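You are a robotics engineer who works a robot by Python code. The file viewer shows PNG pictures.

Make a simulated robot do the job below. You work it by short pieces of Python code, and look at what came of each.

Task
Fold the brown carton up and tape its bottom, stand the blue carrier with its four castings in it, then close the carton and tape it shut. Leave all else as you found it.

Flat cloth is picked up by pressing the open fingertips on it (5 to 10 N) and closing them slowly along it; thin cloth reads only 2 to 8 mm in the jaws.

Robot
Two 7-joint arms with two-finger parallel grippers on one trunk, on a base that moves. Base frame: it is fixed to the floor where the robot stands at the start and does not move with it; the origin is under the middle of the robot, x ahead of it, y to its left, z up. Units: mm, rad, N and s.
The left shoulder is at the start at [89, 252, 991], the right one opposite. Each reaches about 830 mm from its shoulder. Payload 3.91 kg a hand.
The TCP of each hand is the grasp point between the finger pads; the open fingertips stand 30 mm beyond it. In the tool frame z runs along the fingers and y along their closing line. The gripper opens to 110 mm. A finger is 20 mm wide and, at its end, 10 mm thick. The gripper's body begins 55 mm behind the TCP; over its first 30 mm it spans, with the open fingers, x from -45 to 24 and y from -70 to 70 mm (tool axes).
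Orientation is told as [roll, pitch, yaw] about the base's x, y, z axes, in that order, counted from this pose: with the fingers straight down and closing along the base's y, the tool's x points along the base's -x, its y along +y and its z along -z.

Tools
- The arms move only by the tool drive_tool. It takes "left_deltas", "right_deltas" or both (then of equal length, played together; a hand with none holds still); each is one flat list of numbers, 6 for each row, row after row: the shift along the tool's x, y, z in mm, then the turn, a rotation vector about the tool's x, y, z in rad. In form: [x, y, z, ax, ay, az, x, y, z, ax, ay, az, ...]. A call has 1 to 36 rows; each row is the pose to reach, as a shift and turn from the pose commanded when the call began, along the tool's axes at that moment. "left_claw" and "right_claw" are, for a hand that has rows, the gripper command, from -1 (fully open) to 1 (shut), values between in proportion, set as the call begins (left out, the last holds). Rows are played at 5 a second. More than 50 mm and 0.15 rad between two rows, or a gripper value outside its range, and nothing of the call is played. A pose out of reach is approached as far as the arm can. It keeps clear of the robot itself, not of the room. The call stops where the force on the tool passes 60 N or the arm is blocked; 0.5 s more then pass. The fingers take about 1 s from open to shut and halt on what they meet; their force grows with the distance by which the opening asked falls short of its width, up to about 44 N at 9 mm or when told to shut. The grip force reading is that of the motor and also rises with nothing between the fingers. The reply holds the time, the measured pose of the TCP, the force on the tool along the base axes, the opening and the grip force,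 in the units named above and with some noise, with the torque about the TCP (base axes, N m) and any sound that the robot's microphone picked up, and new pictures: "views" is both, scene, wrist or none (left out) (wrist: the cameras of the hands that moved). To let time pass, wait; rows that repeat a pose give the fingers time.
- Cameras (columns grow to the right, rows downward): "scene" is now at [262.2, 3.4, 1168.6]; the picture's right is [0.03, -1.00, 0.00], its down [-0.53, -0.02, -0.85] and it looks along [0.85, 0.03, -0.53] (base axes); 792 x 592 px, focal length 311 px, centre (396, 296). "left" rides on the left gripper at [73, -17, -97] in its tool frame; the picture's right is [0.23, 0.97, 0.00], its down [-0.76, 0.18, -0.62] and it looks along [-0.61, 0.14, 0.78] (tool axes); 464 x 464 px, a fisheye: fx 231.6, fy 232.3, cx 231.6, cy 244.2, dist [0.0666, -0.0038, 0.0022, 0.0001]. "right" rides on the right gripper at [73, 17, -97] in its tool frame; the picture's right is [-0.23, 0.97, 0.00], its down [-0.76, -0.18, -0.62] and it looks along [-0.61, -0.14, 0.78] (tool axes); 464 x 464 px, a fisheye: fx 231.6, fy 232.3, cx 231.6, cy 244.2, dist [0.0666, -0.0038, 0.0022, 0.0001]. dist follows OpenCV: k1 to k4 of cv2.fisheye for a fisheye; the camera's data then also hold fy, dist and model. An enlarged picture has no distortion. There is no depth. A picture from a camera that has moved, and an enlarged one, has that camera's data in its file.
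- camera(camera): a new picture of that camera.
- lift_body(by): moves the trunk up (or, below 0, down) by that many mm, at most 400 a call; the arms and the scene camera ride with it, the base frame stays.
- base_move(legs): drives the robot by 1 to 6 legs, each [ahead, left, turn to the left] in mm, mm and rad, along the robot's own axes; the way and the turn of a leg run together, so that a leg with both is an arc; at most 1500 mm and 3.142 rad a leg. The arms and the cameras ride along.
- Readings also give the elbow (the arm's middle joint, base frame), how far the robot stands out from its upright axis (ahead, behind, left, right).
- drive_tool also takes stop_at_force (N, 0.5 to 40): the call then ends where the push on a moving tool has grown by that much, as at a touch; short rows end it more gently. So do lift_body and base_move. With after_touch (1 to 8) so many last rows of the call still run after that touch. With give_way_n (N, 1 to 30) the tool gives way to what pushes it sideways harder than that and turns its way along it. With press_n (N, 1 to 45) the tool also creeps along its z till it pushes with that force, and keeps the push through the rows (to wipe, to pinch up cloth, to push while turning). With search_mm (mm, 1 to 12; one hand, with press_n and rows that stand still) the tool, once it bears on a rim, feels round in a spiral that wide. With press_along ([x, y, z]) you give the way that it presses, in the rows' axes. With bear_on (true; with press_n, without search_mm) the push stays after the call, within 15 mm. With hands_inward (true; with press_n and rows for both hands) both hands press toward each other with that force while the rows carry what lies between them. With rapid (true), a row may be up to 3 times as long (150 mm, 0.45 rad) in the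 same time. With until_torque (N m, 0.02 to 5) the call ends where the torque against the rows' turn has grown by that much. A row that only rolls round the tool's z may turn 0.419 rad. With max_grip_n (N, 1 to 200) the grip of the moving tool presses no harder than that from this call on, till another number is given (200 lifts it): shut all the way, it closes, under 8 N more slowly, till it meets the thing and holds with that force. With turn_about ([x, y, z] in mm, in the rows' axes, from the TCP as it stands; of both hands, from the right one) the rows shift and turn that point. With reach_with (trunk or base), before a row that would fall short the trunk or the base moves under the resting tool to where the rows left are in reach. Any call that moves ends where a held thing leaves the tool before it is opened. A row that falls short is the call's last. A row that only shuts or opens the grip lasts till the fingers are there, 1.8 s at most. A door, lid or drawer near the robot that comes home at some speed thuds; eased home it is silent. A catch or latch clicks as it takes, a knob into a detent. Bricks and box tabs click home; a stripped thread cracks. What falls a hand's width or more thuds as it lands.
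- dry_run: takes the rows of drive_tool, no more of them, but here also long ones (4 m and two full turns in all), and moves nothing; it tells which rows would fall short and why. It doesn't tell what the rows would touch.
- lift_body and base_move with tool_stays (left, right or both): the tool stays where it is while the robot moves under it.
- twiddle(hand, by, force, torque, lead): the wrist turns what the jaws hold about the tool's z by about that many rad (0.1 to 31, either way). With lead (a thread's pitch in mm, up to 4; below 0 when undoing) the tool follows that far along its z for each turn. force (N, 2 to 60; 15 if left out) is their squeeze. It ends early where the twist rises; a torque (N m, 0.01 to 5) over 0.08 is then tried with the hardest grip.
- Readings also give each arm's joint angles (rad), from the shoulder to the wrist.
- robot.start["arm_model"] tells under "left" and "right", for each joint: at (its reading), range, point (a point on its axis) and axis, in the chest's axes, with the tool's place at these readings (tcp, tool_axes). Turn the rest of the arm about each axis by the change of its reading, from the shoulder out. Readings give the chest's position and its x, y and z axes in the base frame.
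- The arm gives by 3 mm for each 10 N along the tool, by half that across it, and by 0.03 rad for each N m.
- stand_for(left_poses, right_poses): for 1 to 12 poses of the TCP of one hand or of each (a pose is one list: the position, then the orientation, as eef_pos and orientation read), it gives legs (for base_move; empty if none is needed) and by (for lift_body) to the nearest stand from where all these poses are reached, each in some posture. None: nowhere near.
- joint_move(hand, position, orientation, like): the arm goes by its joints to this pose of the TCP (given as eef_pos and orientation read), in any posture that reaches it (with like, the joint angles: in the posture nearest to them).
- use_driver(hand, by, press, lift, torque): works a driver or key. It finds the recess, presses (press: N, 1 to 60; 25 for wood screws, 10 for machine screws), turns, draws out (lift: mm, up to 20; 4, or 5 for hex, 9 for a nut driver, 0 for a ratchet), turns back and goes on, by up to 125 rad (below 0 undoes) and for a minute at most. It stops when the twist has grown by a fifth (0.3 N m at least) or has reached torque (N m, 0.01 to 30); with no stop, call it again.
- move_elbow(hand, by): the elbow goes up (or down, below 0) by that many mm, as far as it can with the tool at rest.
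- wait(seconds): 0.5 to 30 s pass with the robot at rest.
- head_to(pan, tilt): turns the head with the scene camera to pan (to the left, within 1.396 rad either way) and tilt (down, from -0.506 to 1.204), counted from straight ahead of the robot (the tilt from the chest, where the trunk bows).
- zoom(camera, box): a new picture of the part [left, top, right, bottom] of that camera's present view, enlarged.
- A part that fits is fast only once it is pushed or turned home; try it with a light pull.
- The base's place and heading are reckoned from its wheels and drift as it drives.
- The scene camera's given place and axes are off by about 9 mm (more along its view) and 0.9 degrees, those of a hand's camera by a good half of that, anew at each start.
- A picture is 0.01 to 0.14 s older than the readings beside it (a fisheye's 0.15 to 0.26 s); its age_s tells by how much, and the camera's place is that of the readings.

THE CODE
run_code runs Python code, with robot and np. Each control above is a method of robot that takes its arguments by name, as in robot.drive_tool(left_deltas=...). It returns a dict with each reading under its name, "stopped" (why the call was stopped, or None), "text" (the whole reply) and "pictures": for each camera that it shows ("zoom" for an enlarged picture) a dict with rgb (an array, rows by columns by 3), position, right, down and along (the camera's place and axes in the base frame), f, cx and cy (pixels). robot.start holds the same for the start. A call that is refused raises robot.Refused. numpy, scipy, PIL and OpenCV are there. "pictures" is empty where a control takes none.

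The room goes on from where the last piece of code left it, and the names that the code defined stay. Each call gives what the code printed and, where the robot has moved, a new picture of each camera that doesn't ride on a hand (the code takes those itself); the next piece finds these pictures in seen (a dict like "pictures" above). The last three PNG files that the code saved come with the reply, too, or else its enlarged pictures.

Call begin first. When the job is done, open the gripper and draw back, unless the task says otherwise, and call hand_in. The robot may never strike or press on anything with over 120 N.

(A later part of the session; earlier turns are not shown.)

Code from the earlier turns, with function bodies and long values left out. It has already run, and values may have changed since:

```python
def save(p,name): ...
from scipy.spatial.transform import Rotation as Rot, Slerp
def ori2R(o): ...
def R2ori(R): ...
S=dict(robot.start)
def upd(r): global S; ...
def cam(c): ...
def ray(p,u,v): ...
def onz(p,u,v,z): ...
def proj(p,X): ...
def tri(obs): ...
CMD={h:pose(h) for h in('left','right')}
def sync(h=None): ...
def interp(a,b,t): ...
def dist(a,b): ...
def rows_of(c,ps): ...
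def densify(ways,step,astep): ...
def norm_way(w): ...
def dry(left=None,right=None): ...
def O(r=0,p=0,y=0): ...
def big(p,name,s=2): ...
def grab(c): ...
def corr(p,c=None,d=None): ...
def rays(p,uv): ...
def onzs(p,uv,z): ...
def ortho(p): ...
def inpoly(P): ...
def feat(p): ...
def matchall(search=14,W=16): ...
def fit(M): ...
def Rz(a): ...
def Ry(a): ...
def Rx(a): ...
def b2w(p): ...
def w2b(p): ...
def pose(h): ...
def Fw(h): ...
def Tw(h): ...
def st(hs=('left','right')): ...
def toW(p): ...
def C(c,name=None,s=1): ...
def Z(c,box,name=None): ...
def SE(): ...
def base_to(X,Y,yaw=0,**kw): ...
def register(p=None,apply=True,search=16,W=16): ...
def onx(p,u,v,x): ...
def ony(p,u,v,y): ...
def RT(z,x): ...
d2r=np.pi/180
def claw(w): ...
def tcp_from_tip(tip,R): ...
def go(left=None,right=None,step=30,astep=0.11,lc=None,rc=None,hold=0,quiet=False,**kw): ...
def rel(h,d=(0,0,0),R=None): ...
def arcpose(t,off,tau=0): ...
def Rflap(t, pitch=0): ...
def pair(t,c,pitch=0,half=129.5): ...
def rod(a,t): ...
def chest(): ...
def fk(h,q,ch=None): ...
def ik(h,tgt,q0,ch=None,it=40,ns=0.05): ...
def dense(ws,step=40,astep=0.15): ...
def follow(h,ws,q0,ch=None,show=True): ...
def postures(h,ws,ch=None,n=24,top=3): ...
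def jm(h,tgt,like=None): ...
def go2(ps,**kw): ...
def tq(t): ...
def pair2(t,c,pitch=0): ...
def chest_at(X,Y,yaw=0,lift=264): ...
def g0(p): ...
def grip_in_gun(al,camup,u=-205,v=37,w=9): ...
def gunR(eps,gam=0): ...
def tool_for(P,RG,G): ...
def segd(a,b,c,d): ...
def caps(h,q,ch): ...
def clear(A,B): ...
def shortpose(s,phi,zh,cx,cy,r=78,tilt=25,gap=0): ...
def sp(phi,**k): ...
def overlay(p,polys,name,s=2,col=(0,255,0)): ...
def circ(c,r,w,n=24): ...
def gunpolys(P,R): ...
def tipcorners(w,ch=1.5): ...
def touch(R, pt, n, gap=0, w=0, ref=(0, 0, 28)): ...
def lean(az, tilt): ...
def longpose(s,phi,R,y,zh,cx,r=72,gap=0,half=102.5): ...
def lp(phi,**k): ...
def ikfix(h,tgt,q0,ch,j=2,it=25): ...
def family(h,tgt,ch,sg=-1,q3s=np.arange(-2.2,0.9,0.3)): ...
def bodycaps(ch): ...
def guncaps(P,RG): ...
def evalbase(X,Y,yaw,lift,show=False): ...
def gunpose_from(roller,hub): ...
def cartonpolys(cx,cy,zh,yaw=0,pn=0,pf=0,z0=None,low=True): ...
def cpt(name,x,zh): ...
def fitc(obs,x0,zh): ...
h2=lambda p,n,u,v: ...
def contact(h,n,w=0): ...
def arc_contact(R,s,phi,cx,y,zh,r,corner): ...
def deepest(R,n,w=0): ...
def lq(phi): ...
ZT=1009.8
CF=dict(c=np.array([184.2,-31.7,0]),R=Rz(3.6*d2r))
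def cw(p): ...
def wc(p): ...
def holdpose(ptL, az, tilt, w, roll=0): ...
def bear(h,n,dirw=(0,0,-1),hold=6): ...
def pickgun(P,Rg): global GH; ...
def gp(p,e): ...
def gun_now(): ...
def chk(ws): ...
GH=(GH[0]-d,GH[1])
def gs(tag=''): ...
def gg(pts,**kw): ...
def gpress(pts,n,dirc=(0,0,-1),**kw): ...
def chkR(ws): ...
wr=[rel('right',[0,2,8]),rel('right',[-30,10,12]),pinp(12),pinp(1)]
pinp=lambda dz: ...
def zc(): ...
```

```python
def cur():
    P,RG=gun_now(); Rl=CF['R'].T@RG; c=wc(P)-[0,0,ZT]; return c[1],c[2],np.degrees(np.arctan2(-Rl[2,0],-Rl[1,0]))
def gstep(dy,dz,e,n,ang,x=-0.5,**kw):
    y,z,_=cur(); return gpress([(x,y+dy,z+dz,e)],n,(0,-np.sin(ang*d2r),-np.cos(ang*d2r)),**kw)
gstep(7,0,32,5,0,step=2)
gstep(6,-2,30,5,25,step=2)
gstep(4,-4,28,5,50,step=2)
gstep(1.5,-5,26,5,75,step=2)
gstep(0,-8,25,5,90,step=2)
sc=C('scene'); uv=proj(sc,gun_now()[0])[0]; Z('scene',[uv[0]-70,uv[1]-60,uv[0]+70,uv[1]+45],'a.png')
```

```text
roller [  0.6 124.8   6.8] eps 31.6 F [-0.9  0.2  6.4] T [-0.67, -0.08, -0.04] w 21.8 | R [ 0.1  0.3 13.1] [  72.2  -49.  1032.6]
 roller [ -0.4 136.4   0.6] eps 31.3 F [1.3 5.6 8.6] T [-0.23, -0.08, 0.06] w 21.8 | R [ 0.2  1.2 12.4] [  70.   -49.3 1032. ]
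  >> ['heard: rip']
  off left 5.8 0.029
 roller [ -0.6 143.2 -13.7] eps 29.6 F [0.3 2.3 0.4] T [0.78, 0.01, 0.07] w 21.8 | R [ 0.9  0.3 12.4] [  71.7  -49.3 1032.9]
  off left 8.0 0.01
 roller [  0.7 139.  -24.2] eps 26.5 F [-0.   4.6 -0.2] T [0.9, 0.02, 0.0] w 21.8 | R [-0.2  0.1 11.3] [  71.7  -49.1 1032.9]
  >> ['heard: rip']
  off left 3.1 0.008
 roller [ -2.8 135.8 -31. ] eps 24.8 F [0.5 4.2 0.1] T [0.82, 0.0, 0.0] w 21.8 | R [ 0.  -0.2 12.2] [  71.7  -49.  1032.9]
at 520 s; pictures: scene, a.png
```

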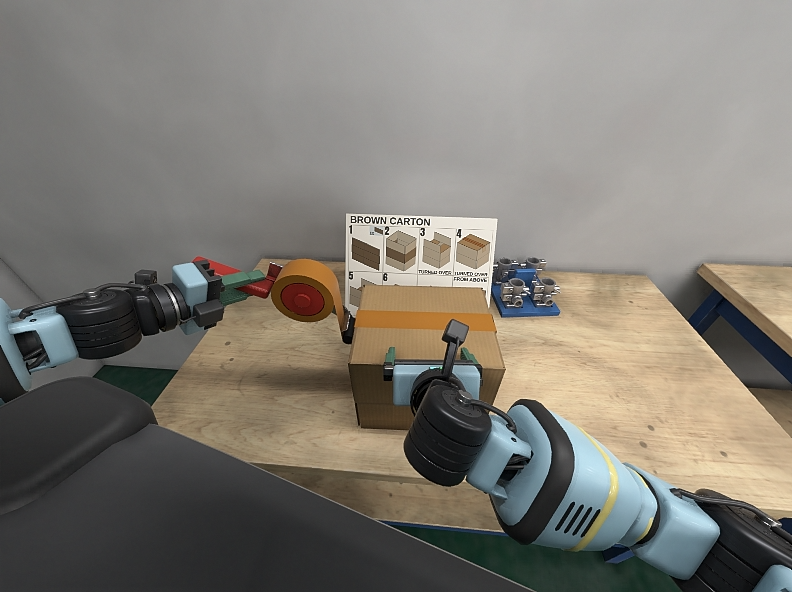

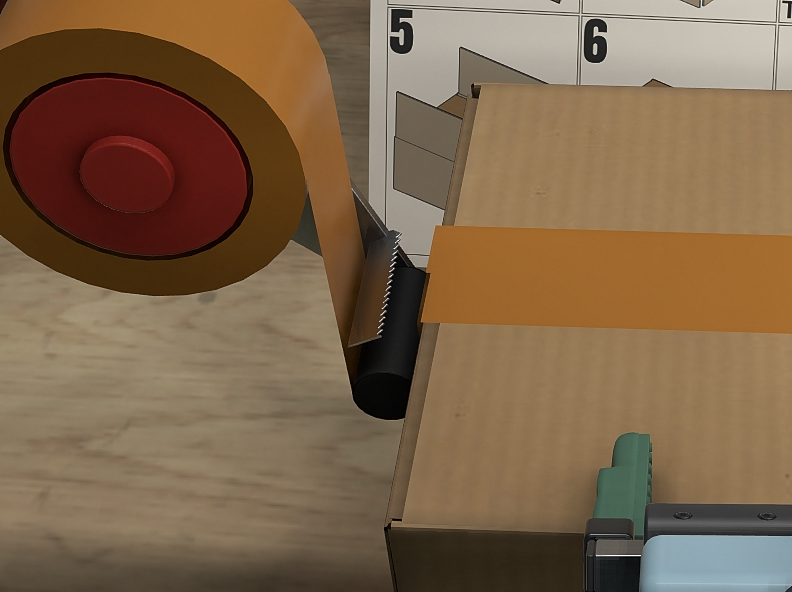

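```python
gstep(0,-28,25,4.5,90,step=3)
for e in (35,44,50,56):
    r=gstep(0,0,e,4,90,astep=0.025)
    if 'heard' in r['text'] and 'rip' not in r['text'].split('heard')[1]: break
sc=C('scene'); uv=proj(sc,gun_now()[0])[0]; Z('scene',[uv[0]-70,uv[1]-70,uv[0]+70,uv[1]+35],'a.png'); st(['left'])
```

```text
>> ['heard: rip']
 roller [ -0.1 134.1 -57.9] eps 24.9 F [0.  4.4 0.8] T [0.83, -0.01, 0.0] w 21.8 | R [ 0.8  0.4 11.3] [  71.6  -48.9 1032.9]
 roller [ -1.5 135.  -54.9] eps 34.5 F [-0.9  2.7  0.9] T [0.7, 0.03, -0.05] w 21.8 | R [ 0.2 -0.3 11.7] [  71.7  -49.1 1032.9]
  off left 4.2 0.006
 roller [  1.6 135.5 -50.5] eps 43.7 F [-0.6  1.8  0.4] T [0.52, 0.05, -0.02] w 21.8 | R [-0.5  0.  12.2] [  71.6  -49.2 1032.9]
  >> ['heard: snap']
 roller [ -3.2 136.9 -51.4] eps 50.0 F [0.2 1.9 1.3] T [0.56, 0.1, -0.04] w 21.8 | R [ 0.7  0.6 12.2] [  71.7  -49.3 1032.9]
left p [ 158.8  209.1 1140.1] o [0.91, 0.62, -2.43] F [ 0.1  1.9 -2.9] T [0.56, 0.13, -0.04] w 21.8 g 43.6 elb [-169.  531. 1242.] q [ 1.3  1.6 -1.1  2.4  0.8 -0.8 -1.3]
at 532 s; pictures: scene, a.png
```

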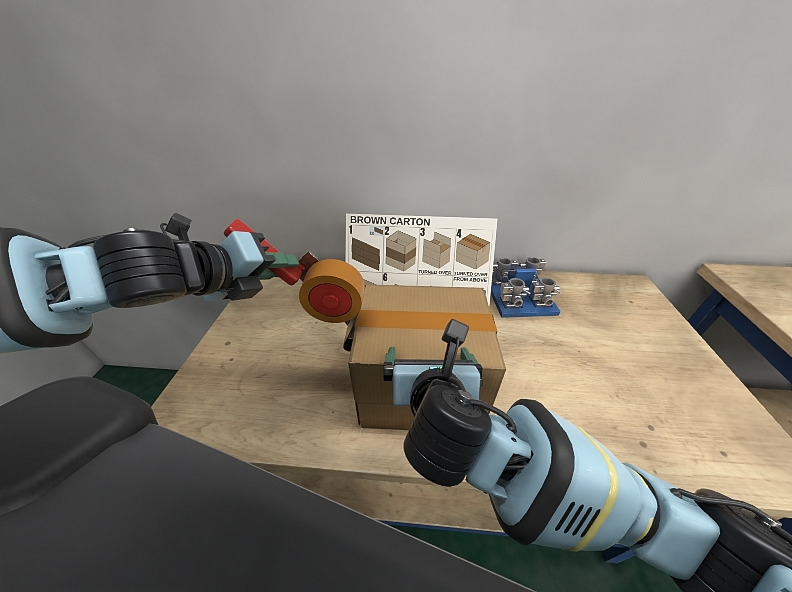

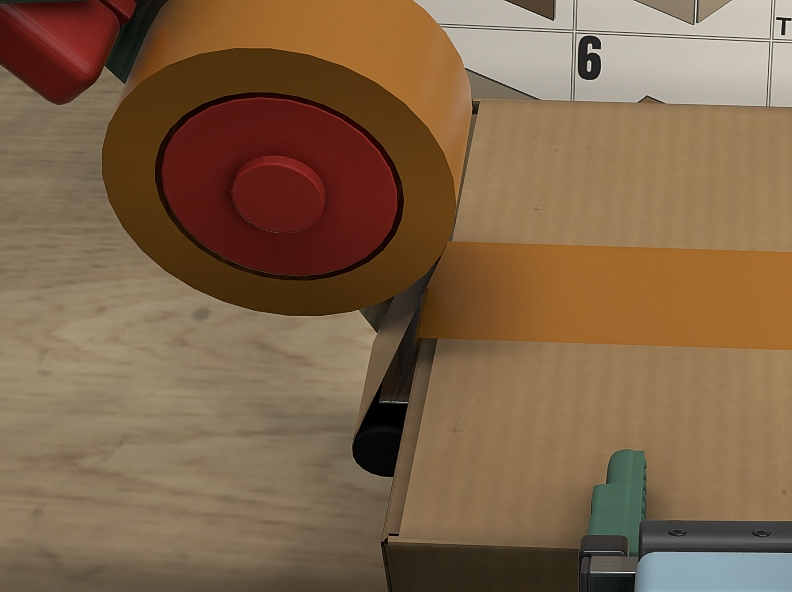

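```python
y,z,e=cur()
gg([(-1,y+10,z,e)],step=2); gg([(-1,y+40,z,e-5)],step=4)
gg([(20,y+100,z+20,e-5)],step=10)
sc=C('scene'); Z('scene',[280,250,520,430],'a.png'); C('left','b.png',2); st(['left'])
```

```text
roller [ -0.3 142.6 -49.8] eps 48.9 F [-0.1 -0.2  0.3] T [0.3, 0.04, 0.0] w 21.8 | R [-0.3 -0.3 10.9] [  71.7  -49.4 1032.9]
 roller [  0.3 172.5 -51. ] eps 44.1 F [ 0.  -0.6 -0.7] T [0.33, 0.06, 0.01] w 21.8 | R [ 0.4  1.2 11.8] [  71.6  -49.3 1032.9]
 roller [ 19.8 235.2 -31.9] eps 44.1 F [-0.7 -0.   1. ] T [0.3, 0.05, 0.02] w 21.8 | R [-0.7  0.7 12. ] [  71.7  -49.4 1032.9]
left p [ 172.6  326.7 1147.7] o [1.02, 0.56, -2.37] F [-0.7 -0.1 -3.2] T [0.3, 0.07, 0.02] w 21.8 g 44.3 elb [-246.  538. 1319.] q [ 1.   1.9 -1.   2.2  1.3 -0.2 -1.7]
at 540 s; pictures: scene, a.png, b.png
```

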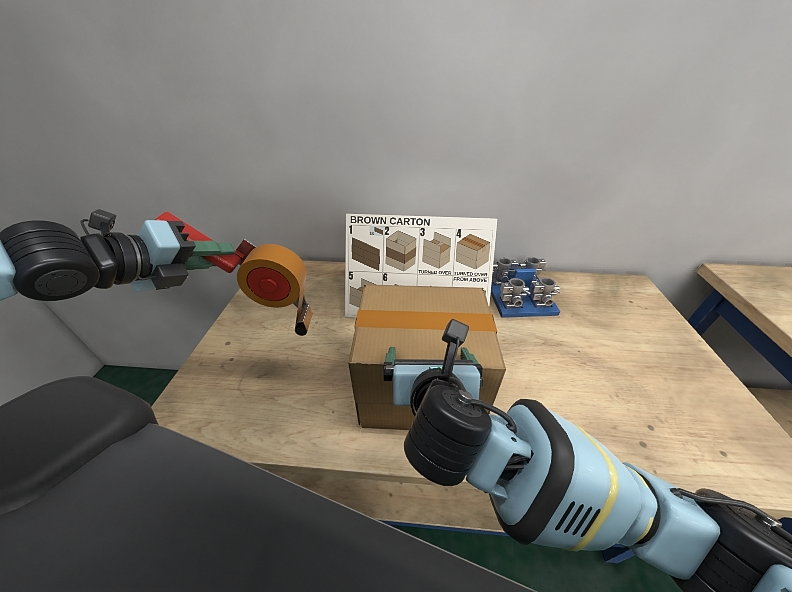

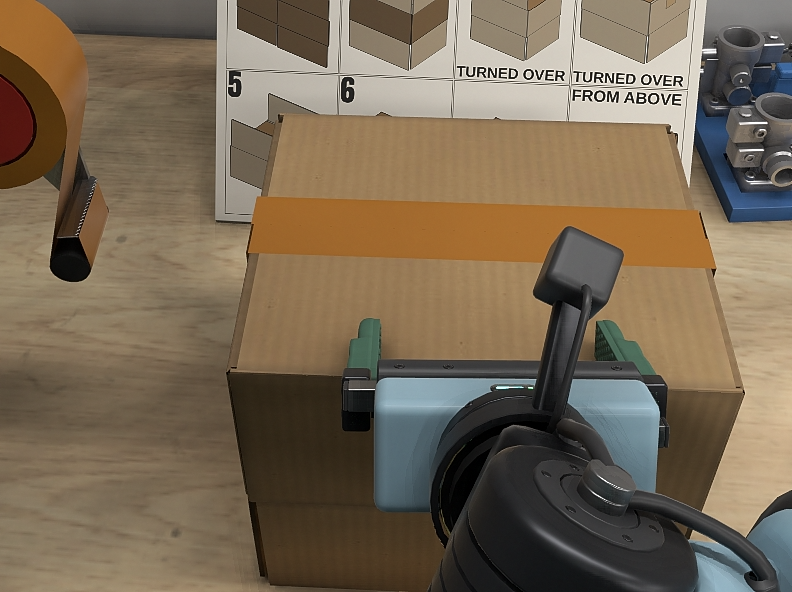

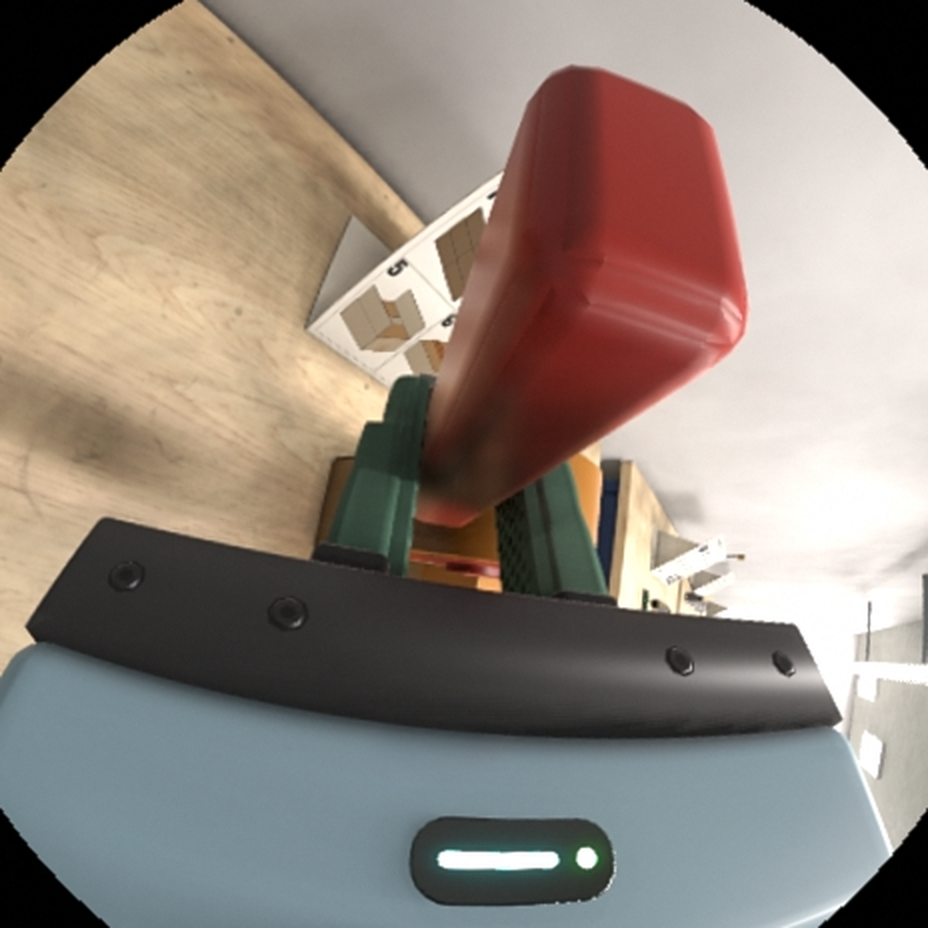

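```python
PS=np.array([335,270,807.]); RS=Rz(-0.2)
w=[gp([110,240,990],45),tool_for([380,260,950],Rz(-0.4),GH),tool_for(PS+[0,0,80],RS,GH),tool_for(PS+[0,0,15],RS,GH)]
chk(w); dry(left=w)
```

```text
[ 0.8  1.6 -0.5  1.8  1.6 -0.4 -2.2] 0 (219, 'roll', 'body') (275, 'fore', 'chest')
[ 0.7  1.6 -0.9  1.8  1.3 -0.5  0.2] 0 (230, 'up', 'wr') (297, 'fore', 'chest')
[ 0.6  1.6 -1.1  2.   0.4 -0.5  1.3] 0 (230, 'up', 'wr') (281, 'fore', 'chest')
[ 0.5  1.5 -1.1  1.9  0.2 -0.5  1.4] 0 (230, 'up', 'wr') (286, 'fore', 'chest')
every row is in reach
at 540 s; pictures: scene
```

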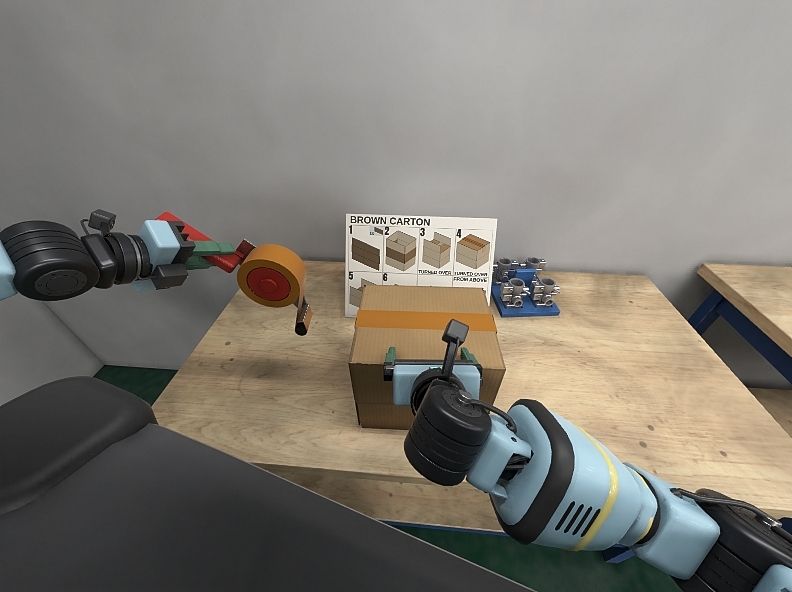

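```python
go(left=w,step=15,astep=0.06)
go(left=tool_for(PS+[0,0,-8],RS,GH),step=2,stop_at_force=5)
go(left=rel('left',[0,0,-0.7]),hold=1,quiet=True)
go(left=rel('left'),lc=claw(50),hold=4,quiet=True)
go(left=[rel('left',[-15,4,50]),rel('left',[-20,10,140])],step=20)
sync('right'); go(right=[rel('right',[0,0,15]),rel('right',[-30,-20,50])],step=5)
sc=C('scene'); Z('scene',[280,250,520,430],'a.png')
```

```text
left p [141.6 340.4 828.8] o [-0.02, -0.71, -0.18] F [-0.9  0.5 -4. ] T [-0.01, 0.36, 0.01] w 21.8 g 43.6 elb [-156.  517. 1174.] q [ 0.6  1.4 -1.2  1.9  0.2 -0.5  1.4]
  off left 12.5 0.021
STOPPED stopped in row 8 (left hand): the force on the tool changed by as much as was asked; the commanded pose now li
left p [139.8 340.  818. ] o [-0.02, -0.71, -0.19] F [-0.9 -0.6  0.3] T [0.09, 0.29, 0.01] w 21.8 g 44.4 elb [-151.  519. 1170.] q [ 0.6  1.4 -1.2  1.8  0.1 -0.5  1.5]
  off left 3.1 0.01
  off left 3.1 0.0
left p [119.9 350.5 954.9] o [-0.02, -0.7, -0.19] F [ 0.2  0.4 -0.1] T [-0.01, -0.01, 0.02] w 49.6 g 0.0 elb [-195.  537. 1279.] q [ 0.7  1.8 -1.1  2.2  0.5 -0.5  1.3]
  off right 6.6 0.018
right p [  42.6  -70.2 1075.6] o [0.02, 1.04, -3.06] F [-0.2 -0.5  0.3] T [-0.02, -0.03, 0.0] w 109.9 g 0.0 elb [-153. -363. 1054.] q [ 1.2  0.1 -1.3  2.2  0.1 -1.7 -2. ]
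at 566 s; pictures: scene, a.png
```

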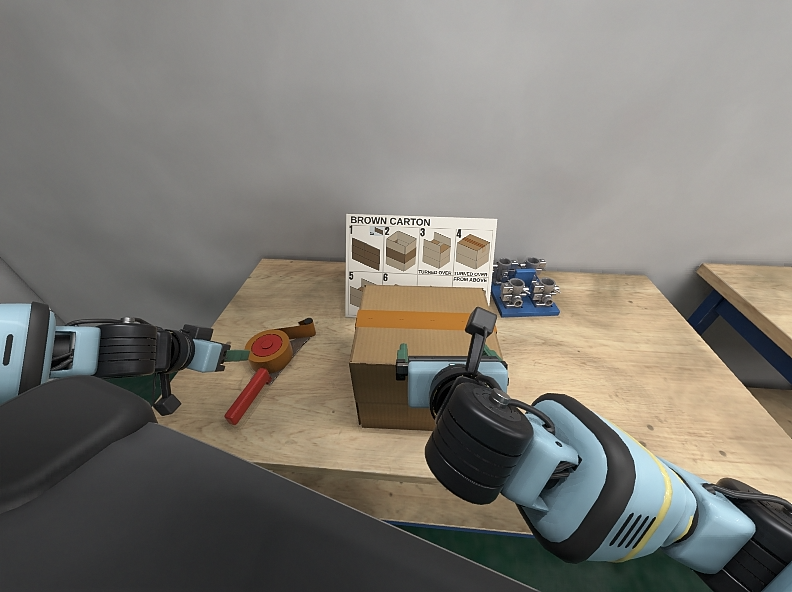

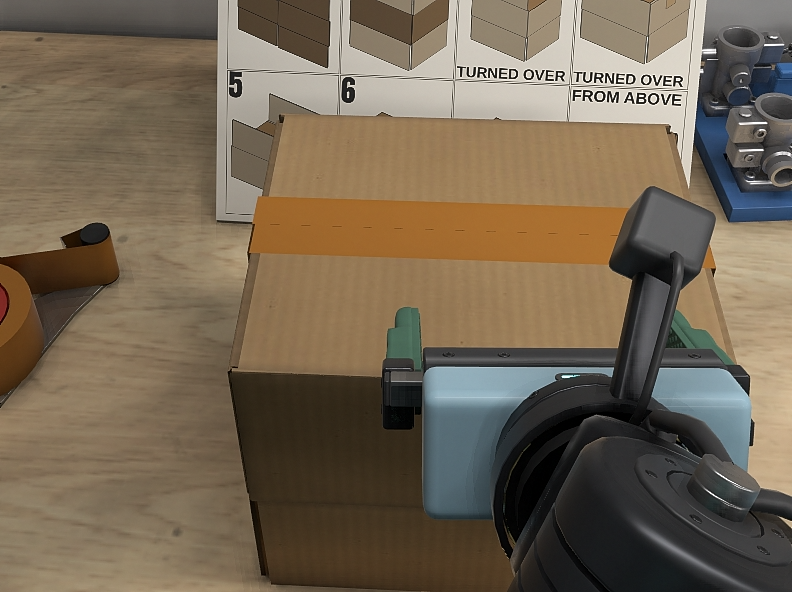

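```python
def turnpose(s,ang,c,yaw=0,gap=0):
    # s=+1 left hand; ang: turn about the carton's long axis, camera down at 0
    R=Rz(yaw)@Ry(ang*d2r)@RT([0,-s,0],[0,0,-1])
    return (np.array(c,float)+Rz(yaw)@np.array([0,s*(131+30+gap),0]),R)
for lift in (100,):
  ch=chest_at(-370,-70,0,lift)
  for sg in (1,-1):
    for h,s in(('left',1),('right',-1)):
        ws=[turnpose(s,0,[184,-35,915],gap=60),turnpose(s,0,[184,-35,915]),turnpose(s,0,[184,-70,990]),turnpose(s,sg*90,[184,-70,990]),turnpose(s,sg*179,[184,-70,990]),turnpose(s,sg*179,[184,-110,875])]
        print('lift',lift,'dir',sg); res=postures(h,ws,ch,top=1,n=30)
```

```text
lift 100 dir 1
left worst 0.3 margin 0.5 jump 0.14
   q [ 1.1  0.7 -0.4  1.3  2.4 -1.5 -1.4] err 0 0.0 elb [-124.  389.  894.]
   q [ 1.1  0.5 -0.3  1.4  2.2 -1.4 -1.3] err 0 0.0 elb [-118.  346.  861.]
   q [ 1.2  0.5 -0.2  1.5  2.1 -1.4 -1.1] err 0 0.0 elb [-95. 325. 866.]
   q [ 1.2  0.5 -0.2  1.5  2.  -1.4  0.5] err 0 0.0 elb [-95. 324. 865.]
   q [ 1.2  0.5 -0.3  1.5  2.1 -1.4  2. ] err 0 0.0 elb [-96. 332. 870.]
   q [ 1.   0.4 -0.3  1.4  2.  -1.4  1.8] err 0 0.0 elb [-117.  293.  832.]
lift 100 dir 1
right worst 0.0 margin 0.51 jump 0.14
   q [ 1.1  0.4 -0.2  1.4  2.  -1.5 -1.2] err 0 0.0 elb [-116. -455.  843.]
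   q [ 1.1  0.4 -0.2  1.5  2.  -1.4 -1.2] err 0 0.0 elb [-111. -430.  835.]
   q [ 1.1  0.4 -0.2  1.5  2.  -1.4 -1. ] err 0 0.0 elb [ -94. -455.  861.]
   q [ 1.2  0.5 -0.2  1.5  2.  -1.4  0.5] err 0 0.0 elb [ -95. -464.  865.]
   q [ 1.2  0.5 -0.3  1.5  2.1 -1.4  2. ] err 0 0.0 elb [ -96. -472.  870.]
   q [ 1.   0.5 -0.2  1.3  2.1 -1.5  1.7] err 0 0.0 elb [-123. -467.  845.]
lift 100 dir -1
left worst 0.0 margin 0.74 jump 0.13
   q [ 1.6  1.  -1.4  1.3 -0.1  1.3  1.3] err 0 0.0 elb [-106.  440.  998.]
   q [ 1.6  0.9 -1.3  1.4 -0.2  1.1  1.3] err 0 0.0 elb [-95. 426. 987.]
   q [ 1.7  0.9 -1.3  1.5 -0.2  1.   1.5] err 0 0.0 elb [ -87.  428. 1010.]
   q [ 1.4  0.8 -0.9  1.5 -0.5  1.   0.2] err 0 0.0 elb [-94. 411. 958.]
   q [ 1.3  0.7 -0.6  1.5 -0.7  1.1 -1.3] err 0 0.0 elb [-97. 390. 923.]
   q [ 1.2  0.6 -0.7  1.4 -0.8  1.1 -1.5] err 0 0.0 elb [-103.  354.  879.]
lift 100 dir -1
right worst 0.0 margin 0.72 jump 0.13
   q [ 1.6  0.9 -1.4  1.4 -0.1  1.1  1.3] err 0 0.0 elb [ -90. -565.  992.]
   q [ 1.6  0.8 -1.4  1.5 -0.2  0.9  1.3] err 0 0.0 elb [ -74. -543.  980.]
   q [ 1.7  0.9 -1.3  1.5 -0.2  1.   1.5] err 0 0.0 elb [ -86. -568. 1012.]
   q [ 1.4  0.8 -0.9  1.5 -0.5  1.   0.2] err 0 0.0 elb [ -94. -552.  960.]
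   q [ 1.3  0.7 -0.6  1.5 -0.7  1.1 -1.3] err 0 0.0 elb [ -97. -531.  923.]
   q [ 1.2  0.7 -0.7  1.3 -0.7  1.3 -1.6] err 0 0.0 elb [-117. -525.  895.]
at 566 s; pictures: none, as the robot has not moved
```

```python
go(right=[rel('right',[-20,-100,60]),([50,-420,1130],lean(20,50))],left=[rel('left',[20,0,60]),([150,360,1110],CMD['left'][1])],lc=-1,rc=-1)
base_to(-375,-70,0); upd(robot.head_to(pan=0,tilt=0.8))
r=upd(robot.lift_body(by=-120)); upd(robot.wait(seconds=0.5)); register(); sync(); st(); print(chest(),S['trunk travel left (down, up)'])
for h,s in(('left',1),('right',-1)):
    t=turnpose(s,0,[184,-35,1010],3.6*d2r,gap=110)
    q0=np.array(S[h+'_joint angles'])
    for q,m in family(h,t,chest(),sg=1):
        P=np.array([fk(h,q0+(q-q0)*u)[0] for u in np.linspace(0,1,11)])
        print(h,q,round(m,2),P.min(0).round(),P.max(0).round())
```

```text
left p [ 151.3  360.8 1111.7] o [-0.02, -0.7, -0.18] F [ 0.8 -0.4  0.6] T [0.02, 0.05, 0.01] w 109.3 g 0.1 elb [-225.  518. 1375.] q [ 0.6  2.  -0.6  2.2  1.4 -0.5  0.7]
right p [  49.4 -419.4 1130.2] o [-0.01, 0.88, -2.8] F [-0.6  0.8  0.1] T [-0.01, 0.02, -0.01] w 109.9 g 0.0 elb [-356. -586. 1155.] q [ 1.1  1.1 -0.7  2.   1.3 -1.  -3. ]
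base [-376.9  -67.     0. ] 0.007 None
register n 374 shift [0.1 0.8] mrad 1.1 res 0.34
left p [ 22.4 439.4 992. ] o [-0.02, -0.7, 0.09] F [-0.5  0.3  0.8] T [-0.05, -0.0, -0.04] w 109.3 g 0.1 elb [-367.  454. 1293.] q [ 0.9  2.2 -0.8  2.3  1.5 -0.4  0.7]
right p [ 137.7 -340.  1010.4] o [-0.01, 0.88, -2.52] F [ 1.1 -0.   0.4] T [-0.01, -0.04, 0.03] w 109.9 g 0.1 elb [-188. -623. 1022.] q [ 1.3  1.2 -0.5  2.2  1.3 -1.1 -2.9]
(array([-322. ,  -69.7, 1117.6]), array([[ 0.9, -0. ,  0.5],
       [ 0. ,  1. ,  0. ],
       [-0.5,  0. ,  0.9]])) [-371.0, 143.0]
left [ 2.3  1.1 -2.2  1.4  0.3  1.3  1.1] 0.37 [ 23. 235. 993.] [ 180.  464. 1010.]
left [ 2.1  1.1 -1.9  1.4  0.2  1.3  1.2] 0.67 [ 23. 235. 993.] [ 178.  461. 1019.]
left [ 1.9  1.1 -1.6  1.4  0.   1.3  1.3] 0.75 [ 23. 235. 993.] [ 176.  456. 1039.]
left [ 1.7  1.1 -1.3  1.4 -0.1  1.3  1.4] 0.75 [ 23. 235. 993.] [ 174.  448. 1058.]
left [ 1.5  1.1 -1.   1.4 -0.3  1.3  1.6] 0.73 [ 23. 235. 993.] [ 172.  441. 1077.]
left [ 1.3  1.  -0.7  1.4 -0.4  1.3  1.7] 0.68 [ 23. 235. 993.] [ 170.  439. 1098.]
left [ 1.2  0.9 -0.4  1.4 -0.6  1.4  1.8] 0.6 [ 23. 235. 993.] [ 167.  439. 1123.]
left [ 1.1  0.7 -0.1  1.4 -0.9  1.6  2. ] 0.45 [ 23. 235. 993.] [ 167.  439. 1158.]
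left [ 1.1  0.5  0.2  1.4 -1.2  1.8  2.1] 0.23 [ 23. 235. 993.] [ 167.  439. 1203.]
right [ 2.3  0.8 -2.2  1.3  0.4  1.3  1.1] 0.37 [ 139. -340. 1010.] [ 277. -264. 1044.]
right [ 2.1  0.9 -1.9  1.3  0.2  1.3  1.3] 0.67 [ 139. -340. 1010.] [ 281. -282. 1070.]
right [ 1.9  0.9 -1.6  1.3  0.   1.3  1.4] 0.71 [ 139. -341. 1010.] [ 282. -294. 1092.]
right [ 1.7  0.9 -1.3  1.3 -0.2  1.3  1.5] 0.7 [ 139. -354. 1010.] [ 281. -300. 1115.]
right [ 1.6  0.9 -1.   1.3 -0.4  1.3  1.6] 0.67 [ 139. -366. 1010.] [ 277. -304. 1138.]
right [ 1.4  0.8 -0.7  1.3 -0.6  1.4  1.7] 0.6 [ 139. -375. 1010.] [ 271. -305. 1167.]
right [ 1.3  0.6 -0.4  1.3 -0.8  1.5  1.9] 0.49 [ 139. -382. 1010.] [ 262. -305. 1202.]
right [ 1.3  0.5 -0.1  1.3 -1.1  1.7  2. ] 0.33 [ 139. -389. 1010.] [ 251. -305. 1243.]
right [ 1.3  0.3  0.2  1.3 -1.4  1.9  2.1] 0.12 [ 139. -398. 1010.] [ 237. -305. 1289.]
at 576 s; pictures: scene
```

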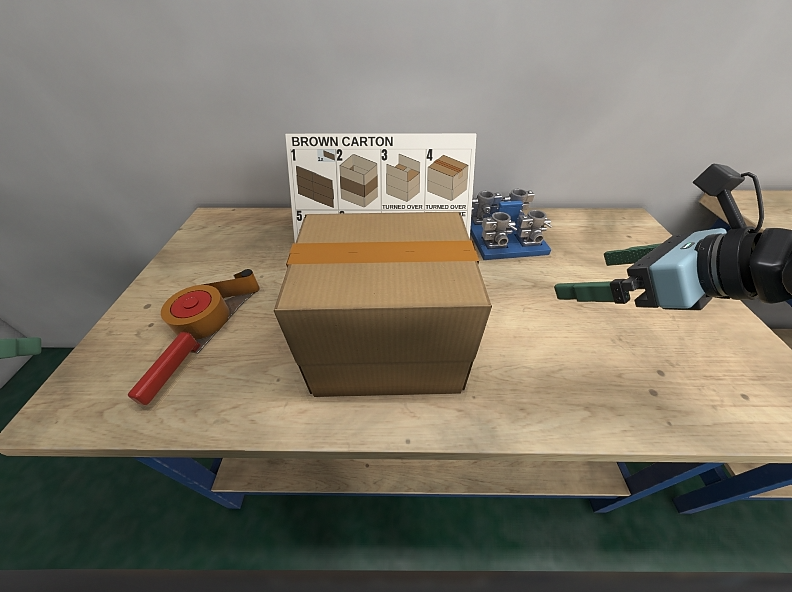

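```python
sc=C('scene'); z1=Z('scene',[255,205,515,400],'c.png')
jm('left',turnpose(1,0,[184,-35,1010],3.6*d2r,gap=110),[1.7,1.1,-1.3,1.4,-0.1,1.3,1.4])
jm('right',turnpose(-1,0,[184,-35,1010],3.6*d2r,gap=130),[1.7,0.9,-1.3,1.3,-0.2,1.3,1.5])
pl=C('left','a.png',2); pr=C('right','b.png',2)
```

```text
code95:3: UserWarning: Gimbal lock detected. Setting third angle to zero since it is not possible to uniquely determine all angles.
  jm('left',turnpose(1,0,[184,-35,1010],3.6*d2r,gap=110),[1.7,1.1,-1.3,1.4,-0.1,1.3,1.4])
left p [ 168.1  235.9 1010.5] o [2.6, -1.57, 2.18] F [-0.5 -0.4 -0.1] T [0.05, -0.02, -0.04] w 109.3 g 0.0 elb [-148.  468. 1046.] q [ 1.6  1.1 -1.2  1.4 -0.1  1.3  1.5]
code95:4: UserWarning: Gimbal lock detected. Setting third angle to zero since it is not possible to uniquely determine all angles.
  jm('right',turnpose(-1,0,[184,-35,1010],3.6*d2r,gap=130),[1.7,0.9,-1.3,1.3,-0.2,1.3,1.5])
right p [ 201.6 -326.1 1010.3] o [-0.81, -1.57, 2.44] F [-0.   0.8 -0.7] T [0.0, 0.02, 0.01] w 109.9 g 0.0 elb [ -93. -562. 1034.] q [ 1.7  0.9 -1.2  1.2 -0.2  1.4  1.5]
at 586 s; pictures: scene, c.png, a.png, b.png
```

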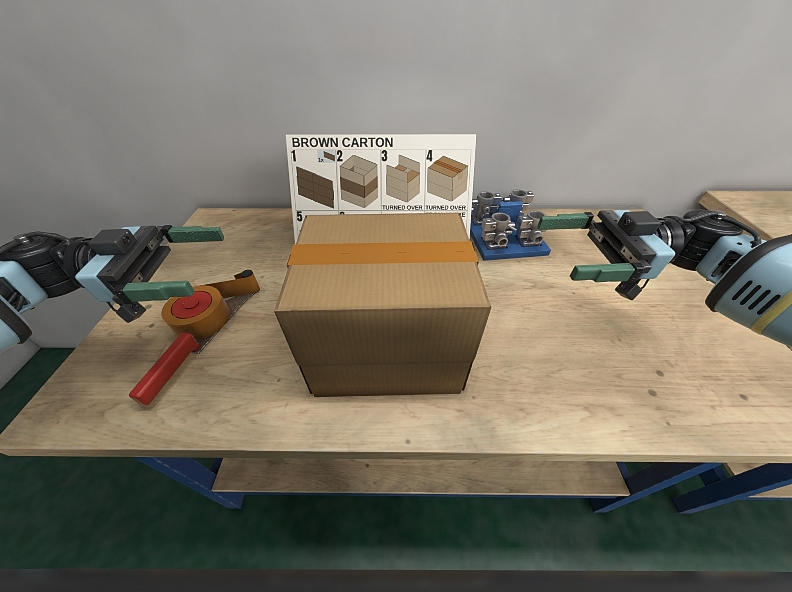

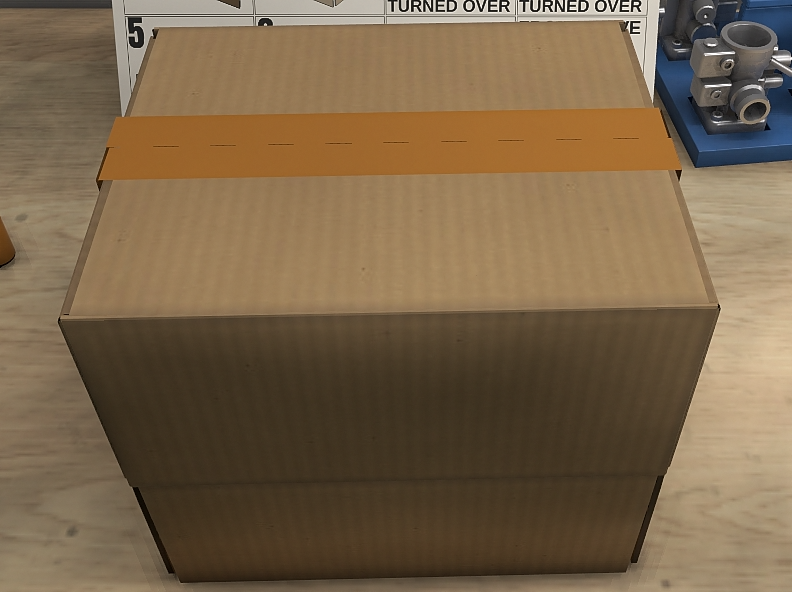

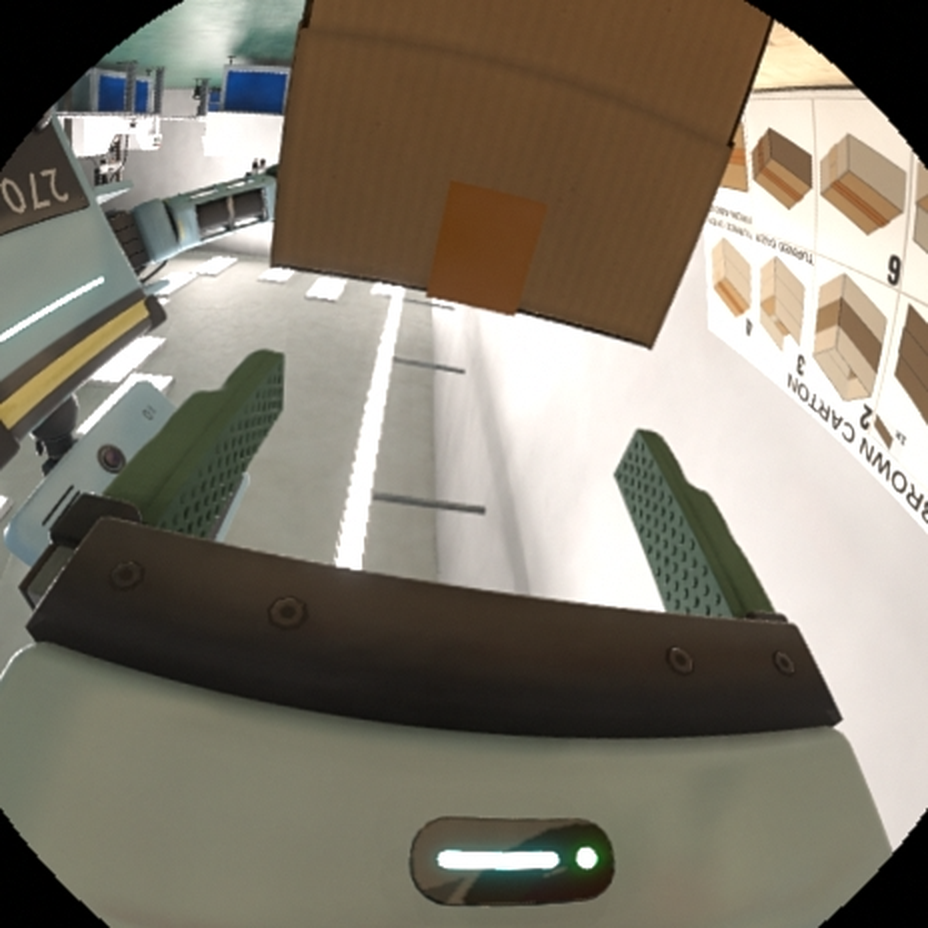

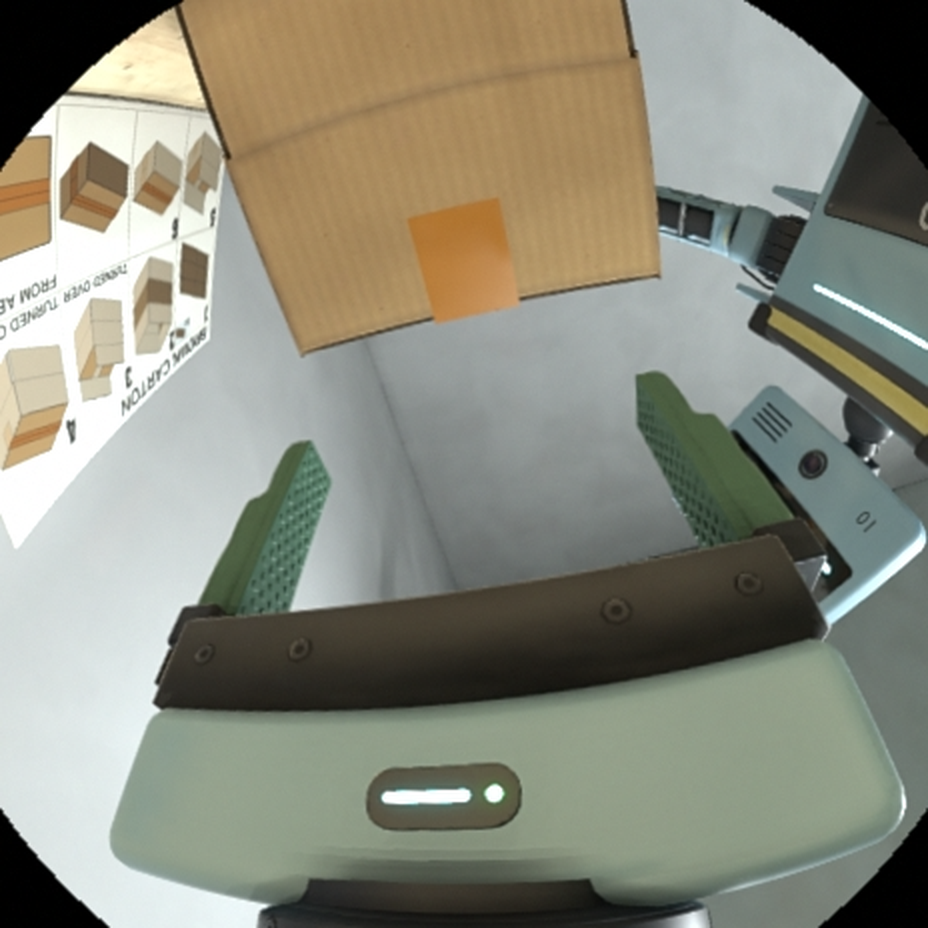

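```python
import warnings; warnings.filterwarnings('ignore')
cs=np.array([onz(z1,u,v,1008) for u,v in((59,319),(720,307),(627,21),(153,30))]); print(cs)
cc=cs.mean(0); d=(cs[0]-cs[1]+cs[3]-cs[2]); yaw=np.arctan2(-d[0],d[1]); print(cc,yaw/d2r)
print('tab',ony(pl,498/2,192/2,cc[1]+131),ony(pr,454/2,207/2,cc[1]-131))
c0=np.array([cc[0],cc[1],920.])
def tp2(ang,c,yaw,gap=0): return turnpose(1,ang,c,yaw,gap),turnpose(-1,ang,c,yaw,gap)
go2([tp2(0,c0+[0,0,60],yaw,30),tp2(0,c0,yaw,15)],step=15)
go2([tp2(0,c0,yaw,2)],step=4,hold=2)
for g in (0,-1.5,-3,-4.5):
    go2([tp2(0,c0,yaw,g)],hold=2,quiet=True); print(g,Fw('left'),Fw('right'))
    if Fw('left')[1]>7: break
```

```text
[[  72.2   83.7 1008. ]
 [  79.3 -176.8 1008. ]
 [ 293.2 -169.7 1008. ]
 [ 283.9   91.4 1008. ]]
[ 182.1  -42.9 1008. ] 1.8050970892872826
tab [181.7  88.1 949.2] [ 187.  -173.9  950. ]
left p [176.3 134.  917.7] o [-1.05, -1.56, -0.5] F [ 0.8 -0.2 -0.6] T [0.02, -0.0, -0.03] w 109.3 g 0.0 elb [-111.  429.  998.] q [ 1.5  0.9 -1.3  1.4 -0.2  1.1  1.3]
right p [ 188.7 -218.5  920.8] o [-1.47, -1.57, 3.08] F [-0.2 -0.1  0.6] T [0.02, -0.0, -0.01] w 109.9 g 0.0 elb [ -79. -535.  982.] q [ 1.5  0.8 -1.3  1.3 -0.3  1.1  1.4]
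left p [177.2 120.2 920.2] o [0.9, -1.57, -2.43] F [0.5 4.5 0.3] T [-0.04, -0.02, 0.06] w 109.3 g 0.1 elb [-108.  424.  997.] q [ 1.5  0.9 -1.3  1.4 -0.2  1.1  1.3]
right p [ 188.1 -206.   919.9] o [-1.14, -1.57, 2.74] F [-0.8 -3.   0. ] T [-0.0, -0.02, 0.1] w 110.0 g 0.5 elb [ -77. -529.  981.] q [ 1.5  0.8 -1.3  1.3 -0.3  1.1  1.4]
0 [-0.7  9.2 -1.7] [-0.1 -8.3  1.2]
at 592 s; pictures: scene
```

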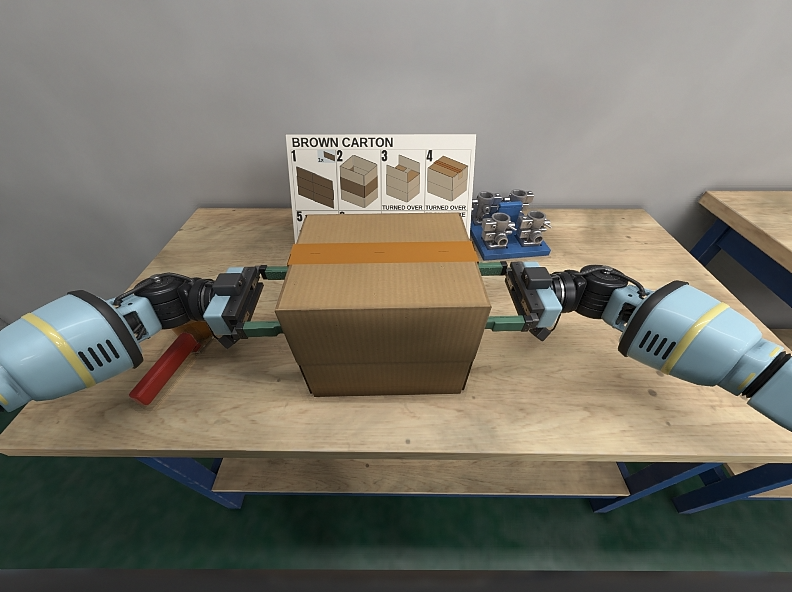

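```python
def carry(d=(0,0,0),ang=0,yawd=0,n=None,F=10,**kw):
    L,R_=CMD['left'],CMD['right']; m=(L[0]+R_[0])/2; ax=(L[0]-R_[0]); ax/=np.linalg.norm(ax)
    n=n or max(int(np.ceil(np.linalg.norm(d)/8)),int(np.ceil(abs(ang)/4)),int(np.ceil(abs(yawd)/1)),1); wl=[];wr=[]
    for i in range(1,n+1):
        t=i/n; Q=Rz(yawd*d2r*t)@Rot.from_rotvec(ax*ang*d2r*t).as_matrix()
        wl.append((m+np.array(d)*t+Q@(L[0]-m),Q@L[1])); wr.append((m+np.array(d)*t+Q@(R_[0]-m),Q@R_[1]))
    return go(left=wl,right=wr,press_n=F,hands_inward=True,hold=1,**kw)
carry((0,0,20)); carry((0,-20,55),yawd=-1.8)
carry(ang=-90); C('scene','a.png')
carry(ang=-90)
```

```text
left p [176.3 119.9 941.5] o [0.36, -1.57, -1.89] F [-0.2 10.7 -0.2] T [-0.03, -0.01, -0.09] w 109.3 g 0.1 elb [-110.  431. 1005.] q [ 1.6  0.9 -1.3  1.4 -0.2  1.   1.4]
right p [ 187.3 -206.5  939.4] o [-0.58, -1.57, 2.18] F [-0.8 -9.9 -0.7] T [0.03, 0.03, 0.19] w 110.0 g 0.0 elb [ -76. -533.  991.] q [ 1.6  0.8 -1.3  1.4 -0.3  1.   1.4]
left p [181.7 100.9 995.9] o [-0.11, -1.57, -1.46] F [ 1.1 11.2 -1.2] T [0.1, 0.01, -0.04] w 109.3 g 0.5 elb [ -92.  426. 1024.] q [ 1.7  0.9 -1.3  1.5 -0.2  1.   1.5]
right p [ 183.7 -225.4  994.4] o [1.15, -1.57, 0.43] F [ -0.9 -10.7  -0.9] T [0.08, -0.02, 0.26] w 110.0 g 1.1 elb [ -88. -556. 1017.] q [ 1.6  0.9 -1.2  1.5 -0.3  1.   1.5]
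left p [182.4 102.6 996.9] o [1.57, 0.0, -3.14] F [-0.7  8.7  0. ] T [-0.09, -0.03, 0.03] w 109.3 g 0.0 elb [-99. 409. 973.] q [ 1.4  0.8 -0.9  1.5 -0.5  1.1  0.1]
right p [ 183.9 -224.9  994.5] o [-1.58, -0.0, 3.13] F [-0.1 -8.6 -1.5] T [0.02, -0.02, 0.09] w 110.0 g 0.1 elb [-100. -543.  967.] q [ 1.4  0.8 -0.8  1.5 -0.6  1.1  0.2]
left p [182.7 102.6 997.2] o [-0.26, 1.56, 1.31] F [-0.8 10.8 -0.7] T [0.02, 0.01, 0.13] w 109.3 g 0.0 elb [-107.  378.  931.] q [ 1.3  0.7 -0.6  1.5 -0.8  1.2 -1.3]
right p [ 183.  -225.9  993.8] o [-3.13, 1.55, 1.59] F [ 0.2 -9.5 -1.3] T [-0.13, -0.03, 0.02] w 110.0 g 0.3 elb [-100. -504.  916.] q [ 1.2  0.6 -0.5  1.5 -0.8  1.2 -1.2]
at 608 s; pictures: scene, a.png
```

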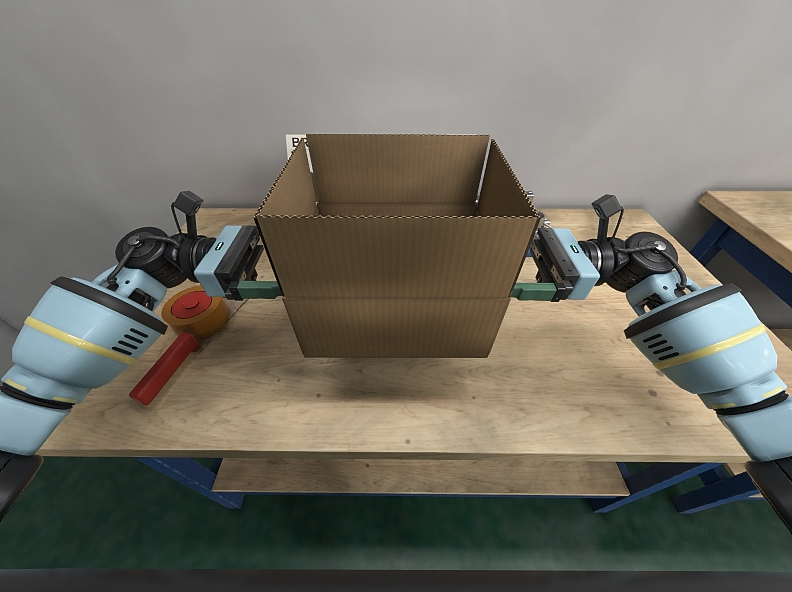

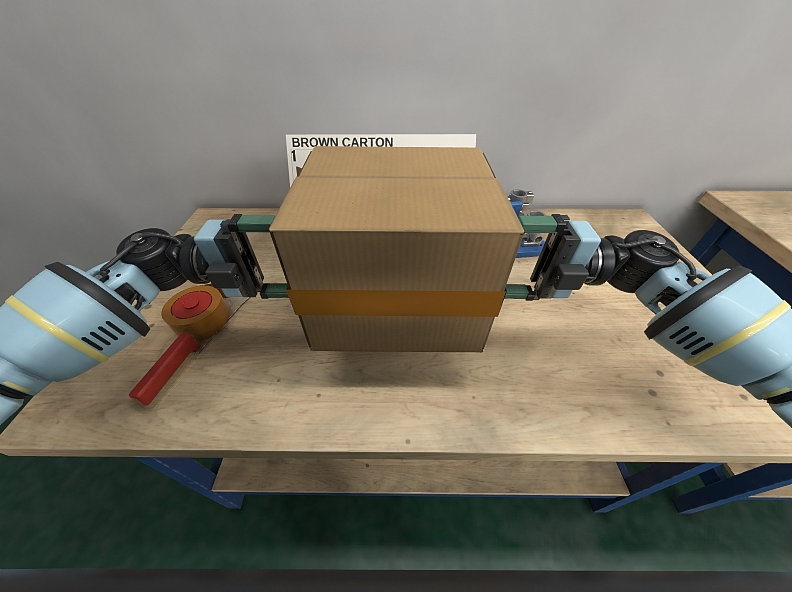

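```python
for h in('left','right'):
    upd(robot.move_elbow(hand=h,by=90))
upd(robot.wait(seconds=0.5)); sync(); st()
base_to(-375,-155,0); register(); st()
m=(CMD['left'][0]+CMD['right'][0])/2
carry((178-m[0],-150-m[1],895-m[2]))
for h in('left','right'):
    c=caps(h,S[h+'_joint angles'],chest()); print(h,c['fore'][0],c['fore'][1])
```

```text
left p [182.9 102.7 997. ] o [-0.23, 1.56, 1.35] F [ 0.5 10.2  0.1] T [-0.01, 0.0, 0.07] w 109.3 g 0.0 elb [ -94.  425. 1016.] q [ 1.6  0.9 -1.2  1.5 -0.3  1.  -1.6]
right p [ 183.6 -226.7  993.1] o [-3.1, 1.55, 1.62] F [ -0.  -10.5  -1.7] T [-0.11, 0.0, 0.03] w 110.0 g 0.3 elb [ -89. -557. 1009.] q [ 1.6  0.9 -1.2  1.5 -0.3  1.  -1.6]
base [-371.2 -156.6    0. ] 0.004 None
register n 178 shift [-1.   0.5] mrad 0.9 res 0.23
left p [186.6  15.9 996.4] o [-0.22, 1.56, 1.35] F [-0.  10.  -1.3] T [-0.01, 0.04, 0.08] w 109.3 g 0.0 elb [ -94.  340. 1011.] q [ 1.6  0.9 -1.2  1.5 -0.3  1.  -1.6]
right p [ 185.3 -313.1  992.4] o [-3.1, 1.55, 1.62] F [  0.7 -10.8  -1.5] T [-0.14, 0.02, 0.02] w 110.0 g 0.2 elb [ -87. -643. 1003.] q [ 1.6  0.9 -1.2  1.5 -0.3  1.  -1.6]
left p [176.5  14.9 898. ] o [-0.23, 1.56, 1.34] F [-0.1 10.2  0.1] T [-0.03, -0.0, 0.07] w 109.3 g 0.0 elb [-99. 320. 967.] q [ 1.4  0.8 -1.2  1.4 -0.3  1.1 -1.8]
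right p [ 177.8 -313.1  894.9] o [-3.1, 1.55, 1.62] F [ 0.2 -9.7 -1.8] T [-0.15, -0.01, 0.04] w 110.0 g 0.1 elb [ -95. -626.  962.] q [ 1.4  0.8 -1.2  1.4 -0.3  1.1 -1.8]
left [-100.   321.1  966.1] [108.1 232.9 915.9]
right [ -96.1 -627.6  960. ] [ 109.5 -534.3  908.3]
at 619 s; pictures: scene
```

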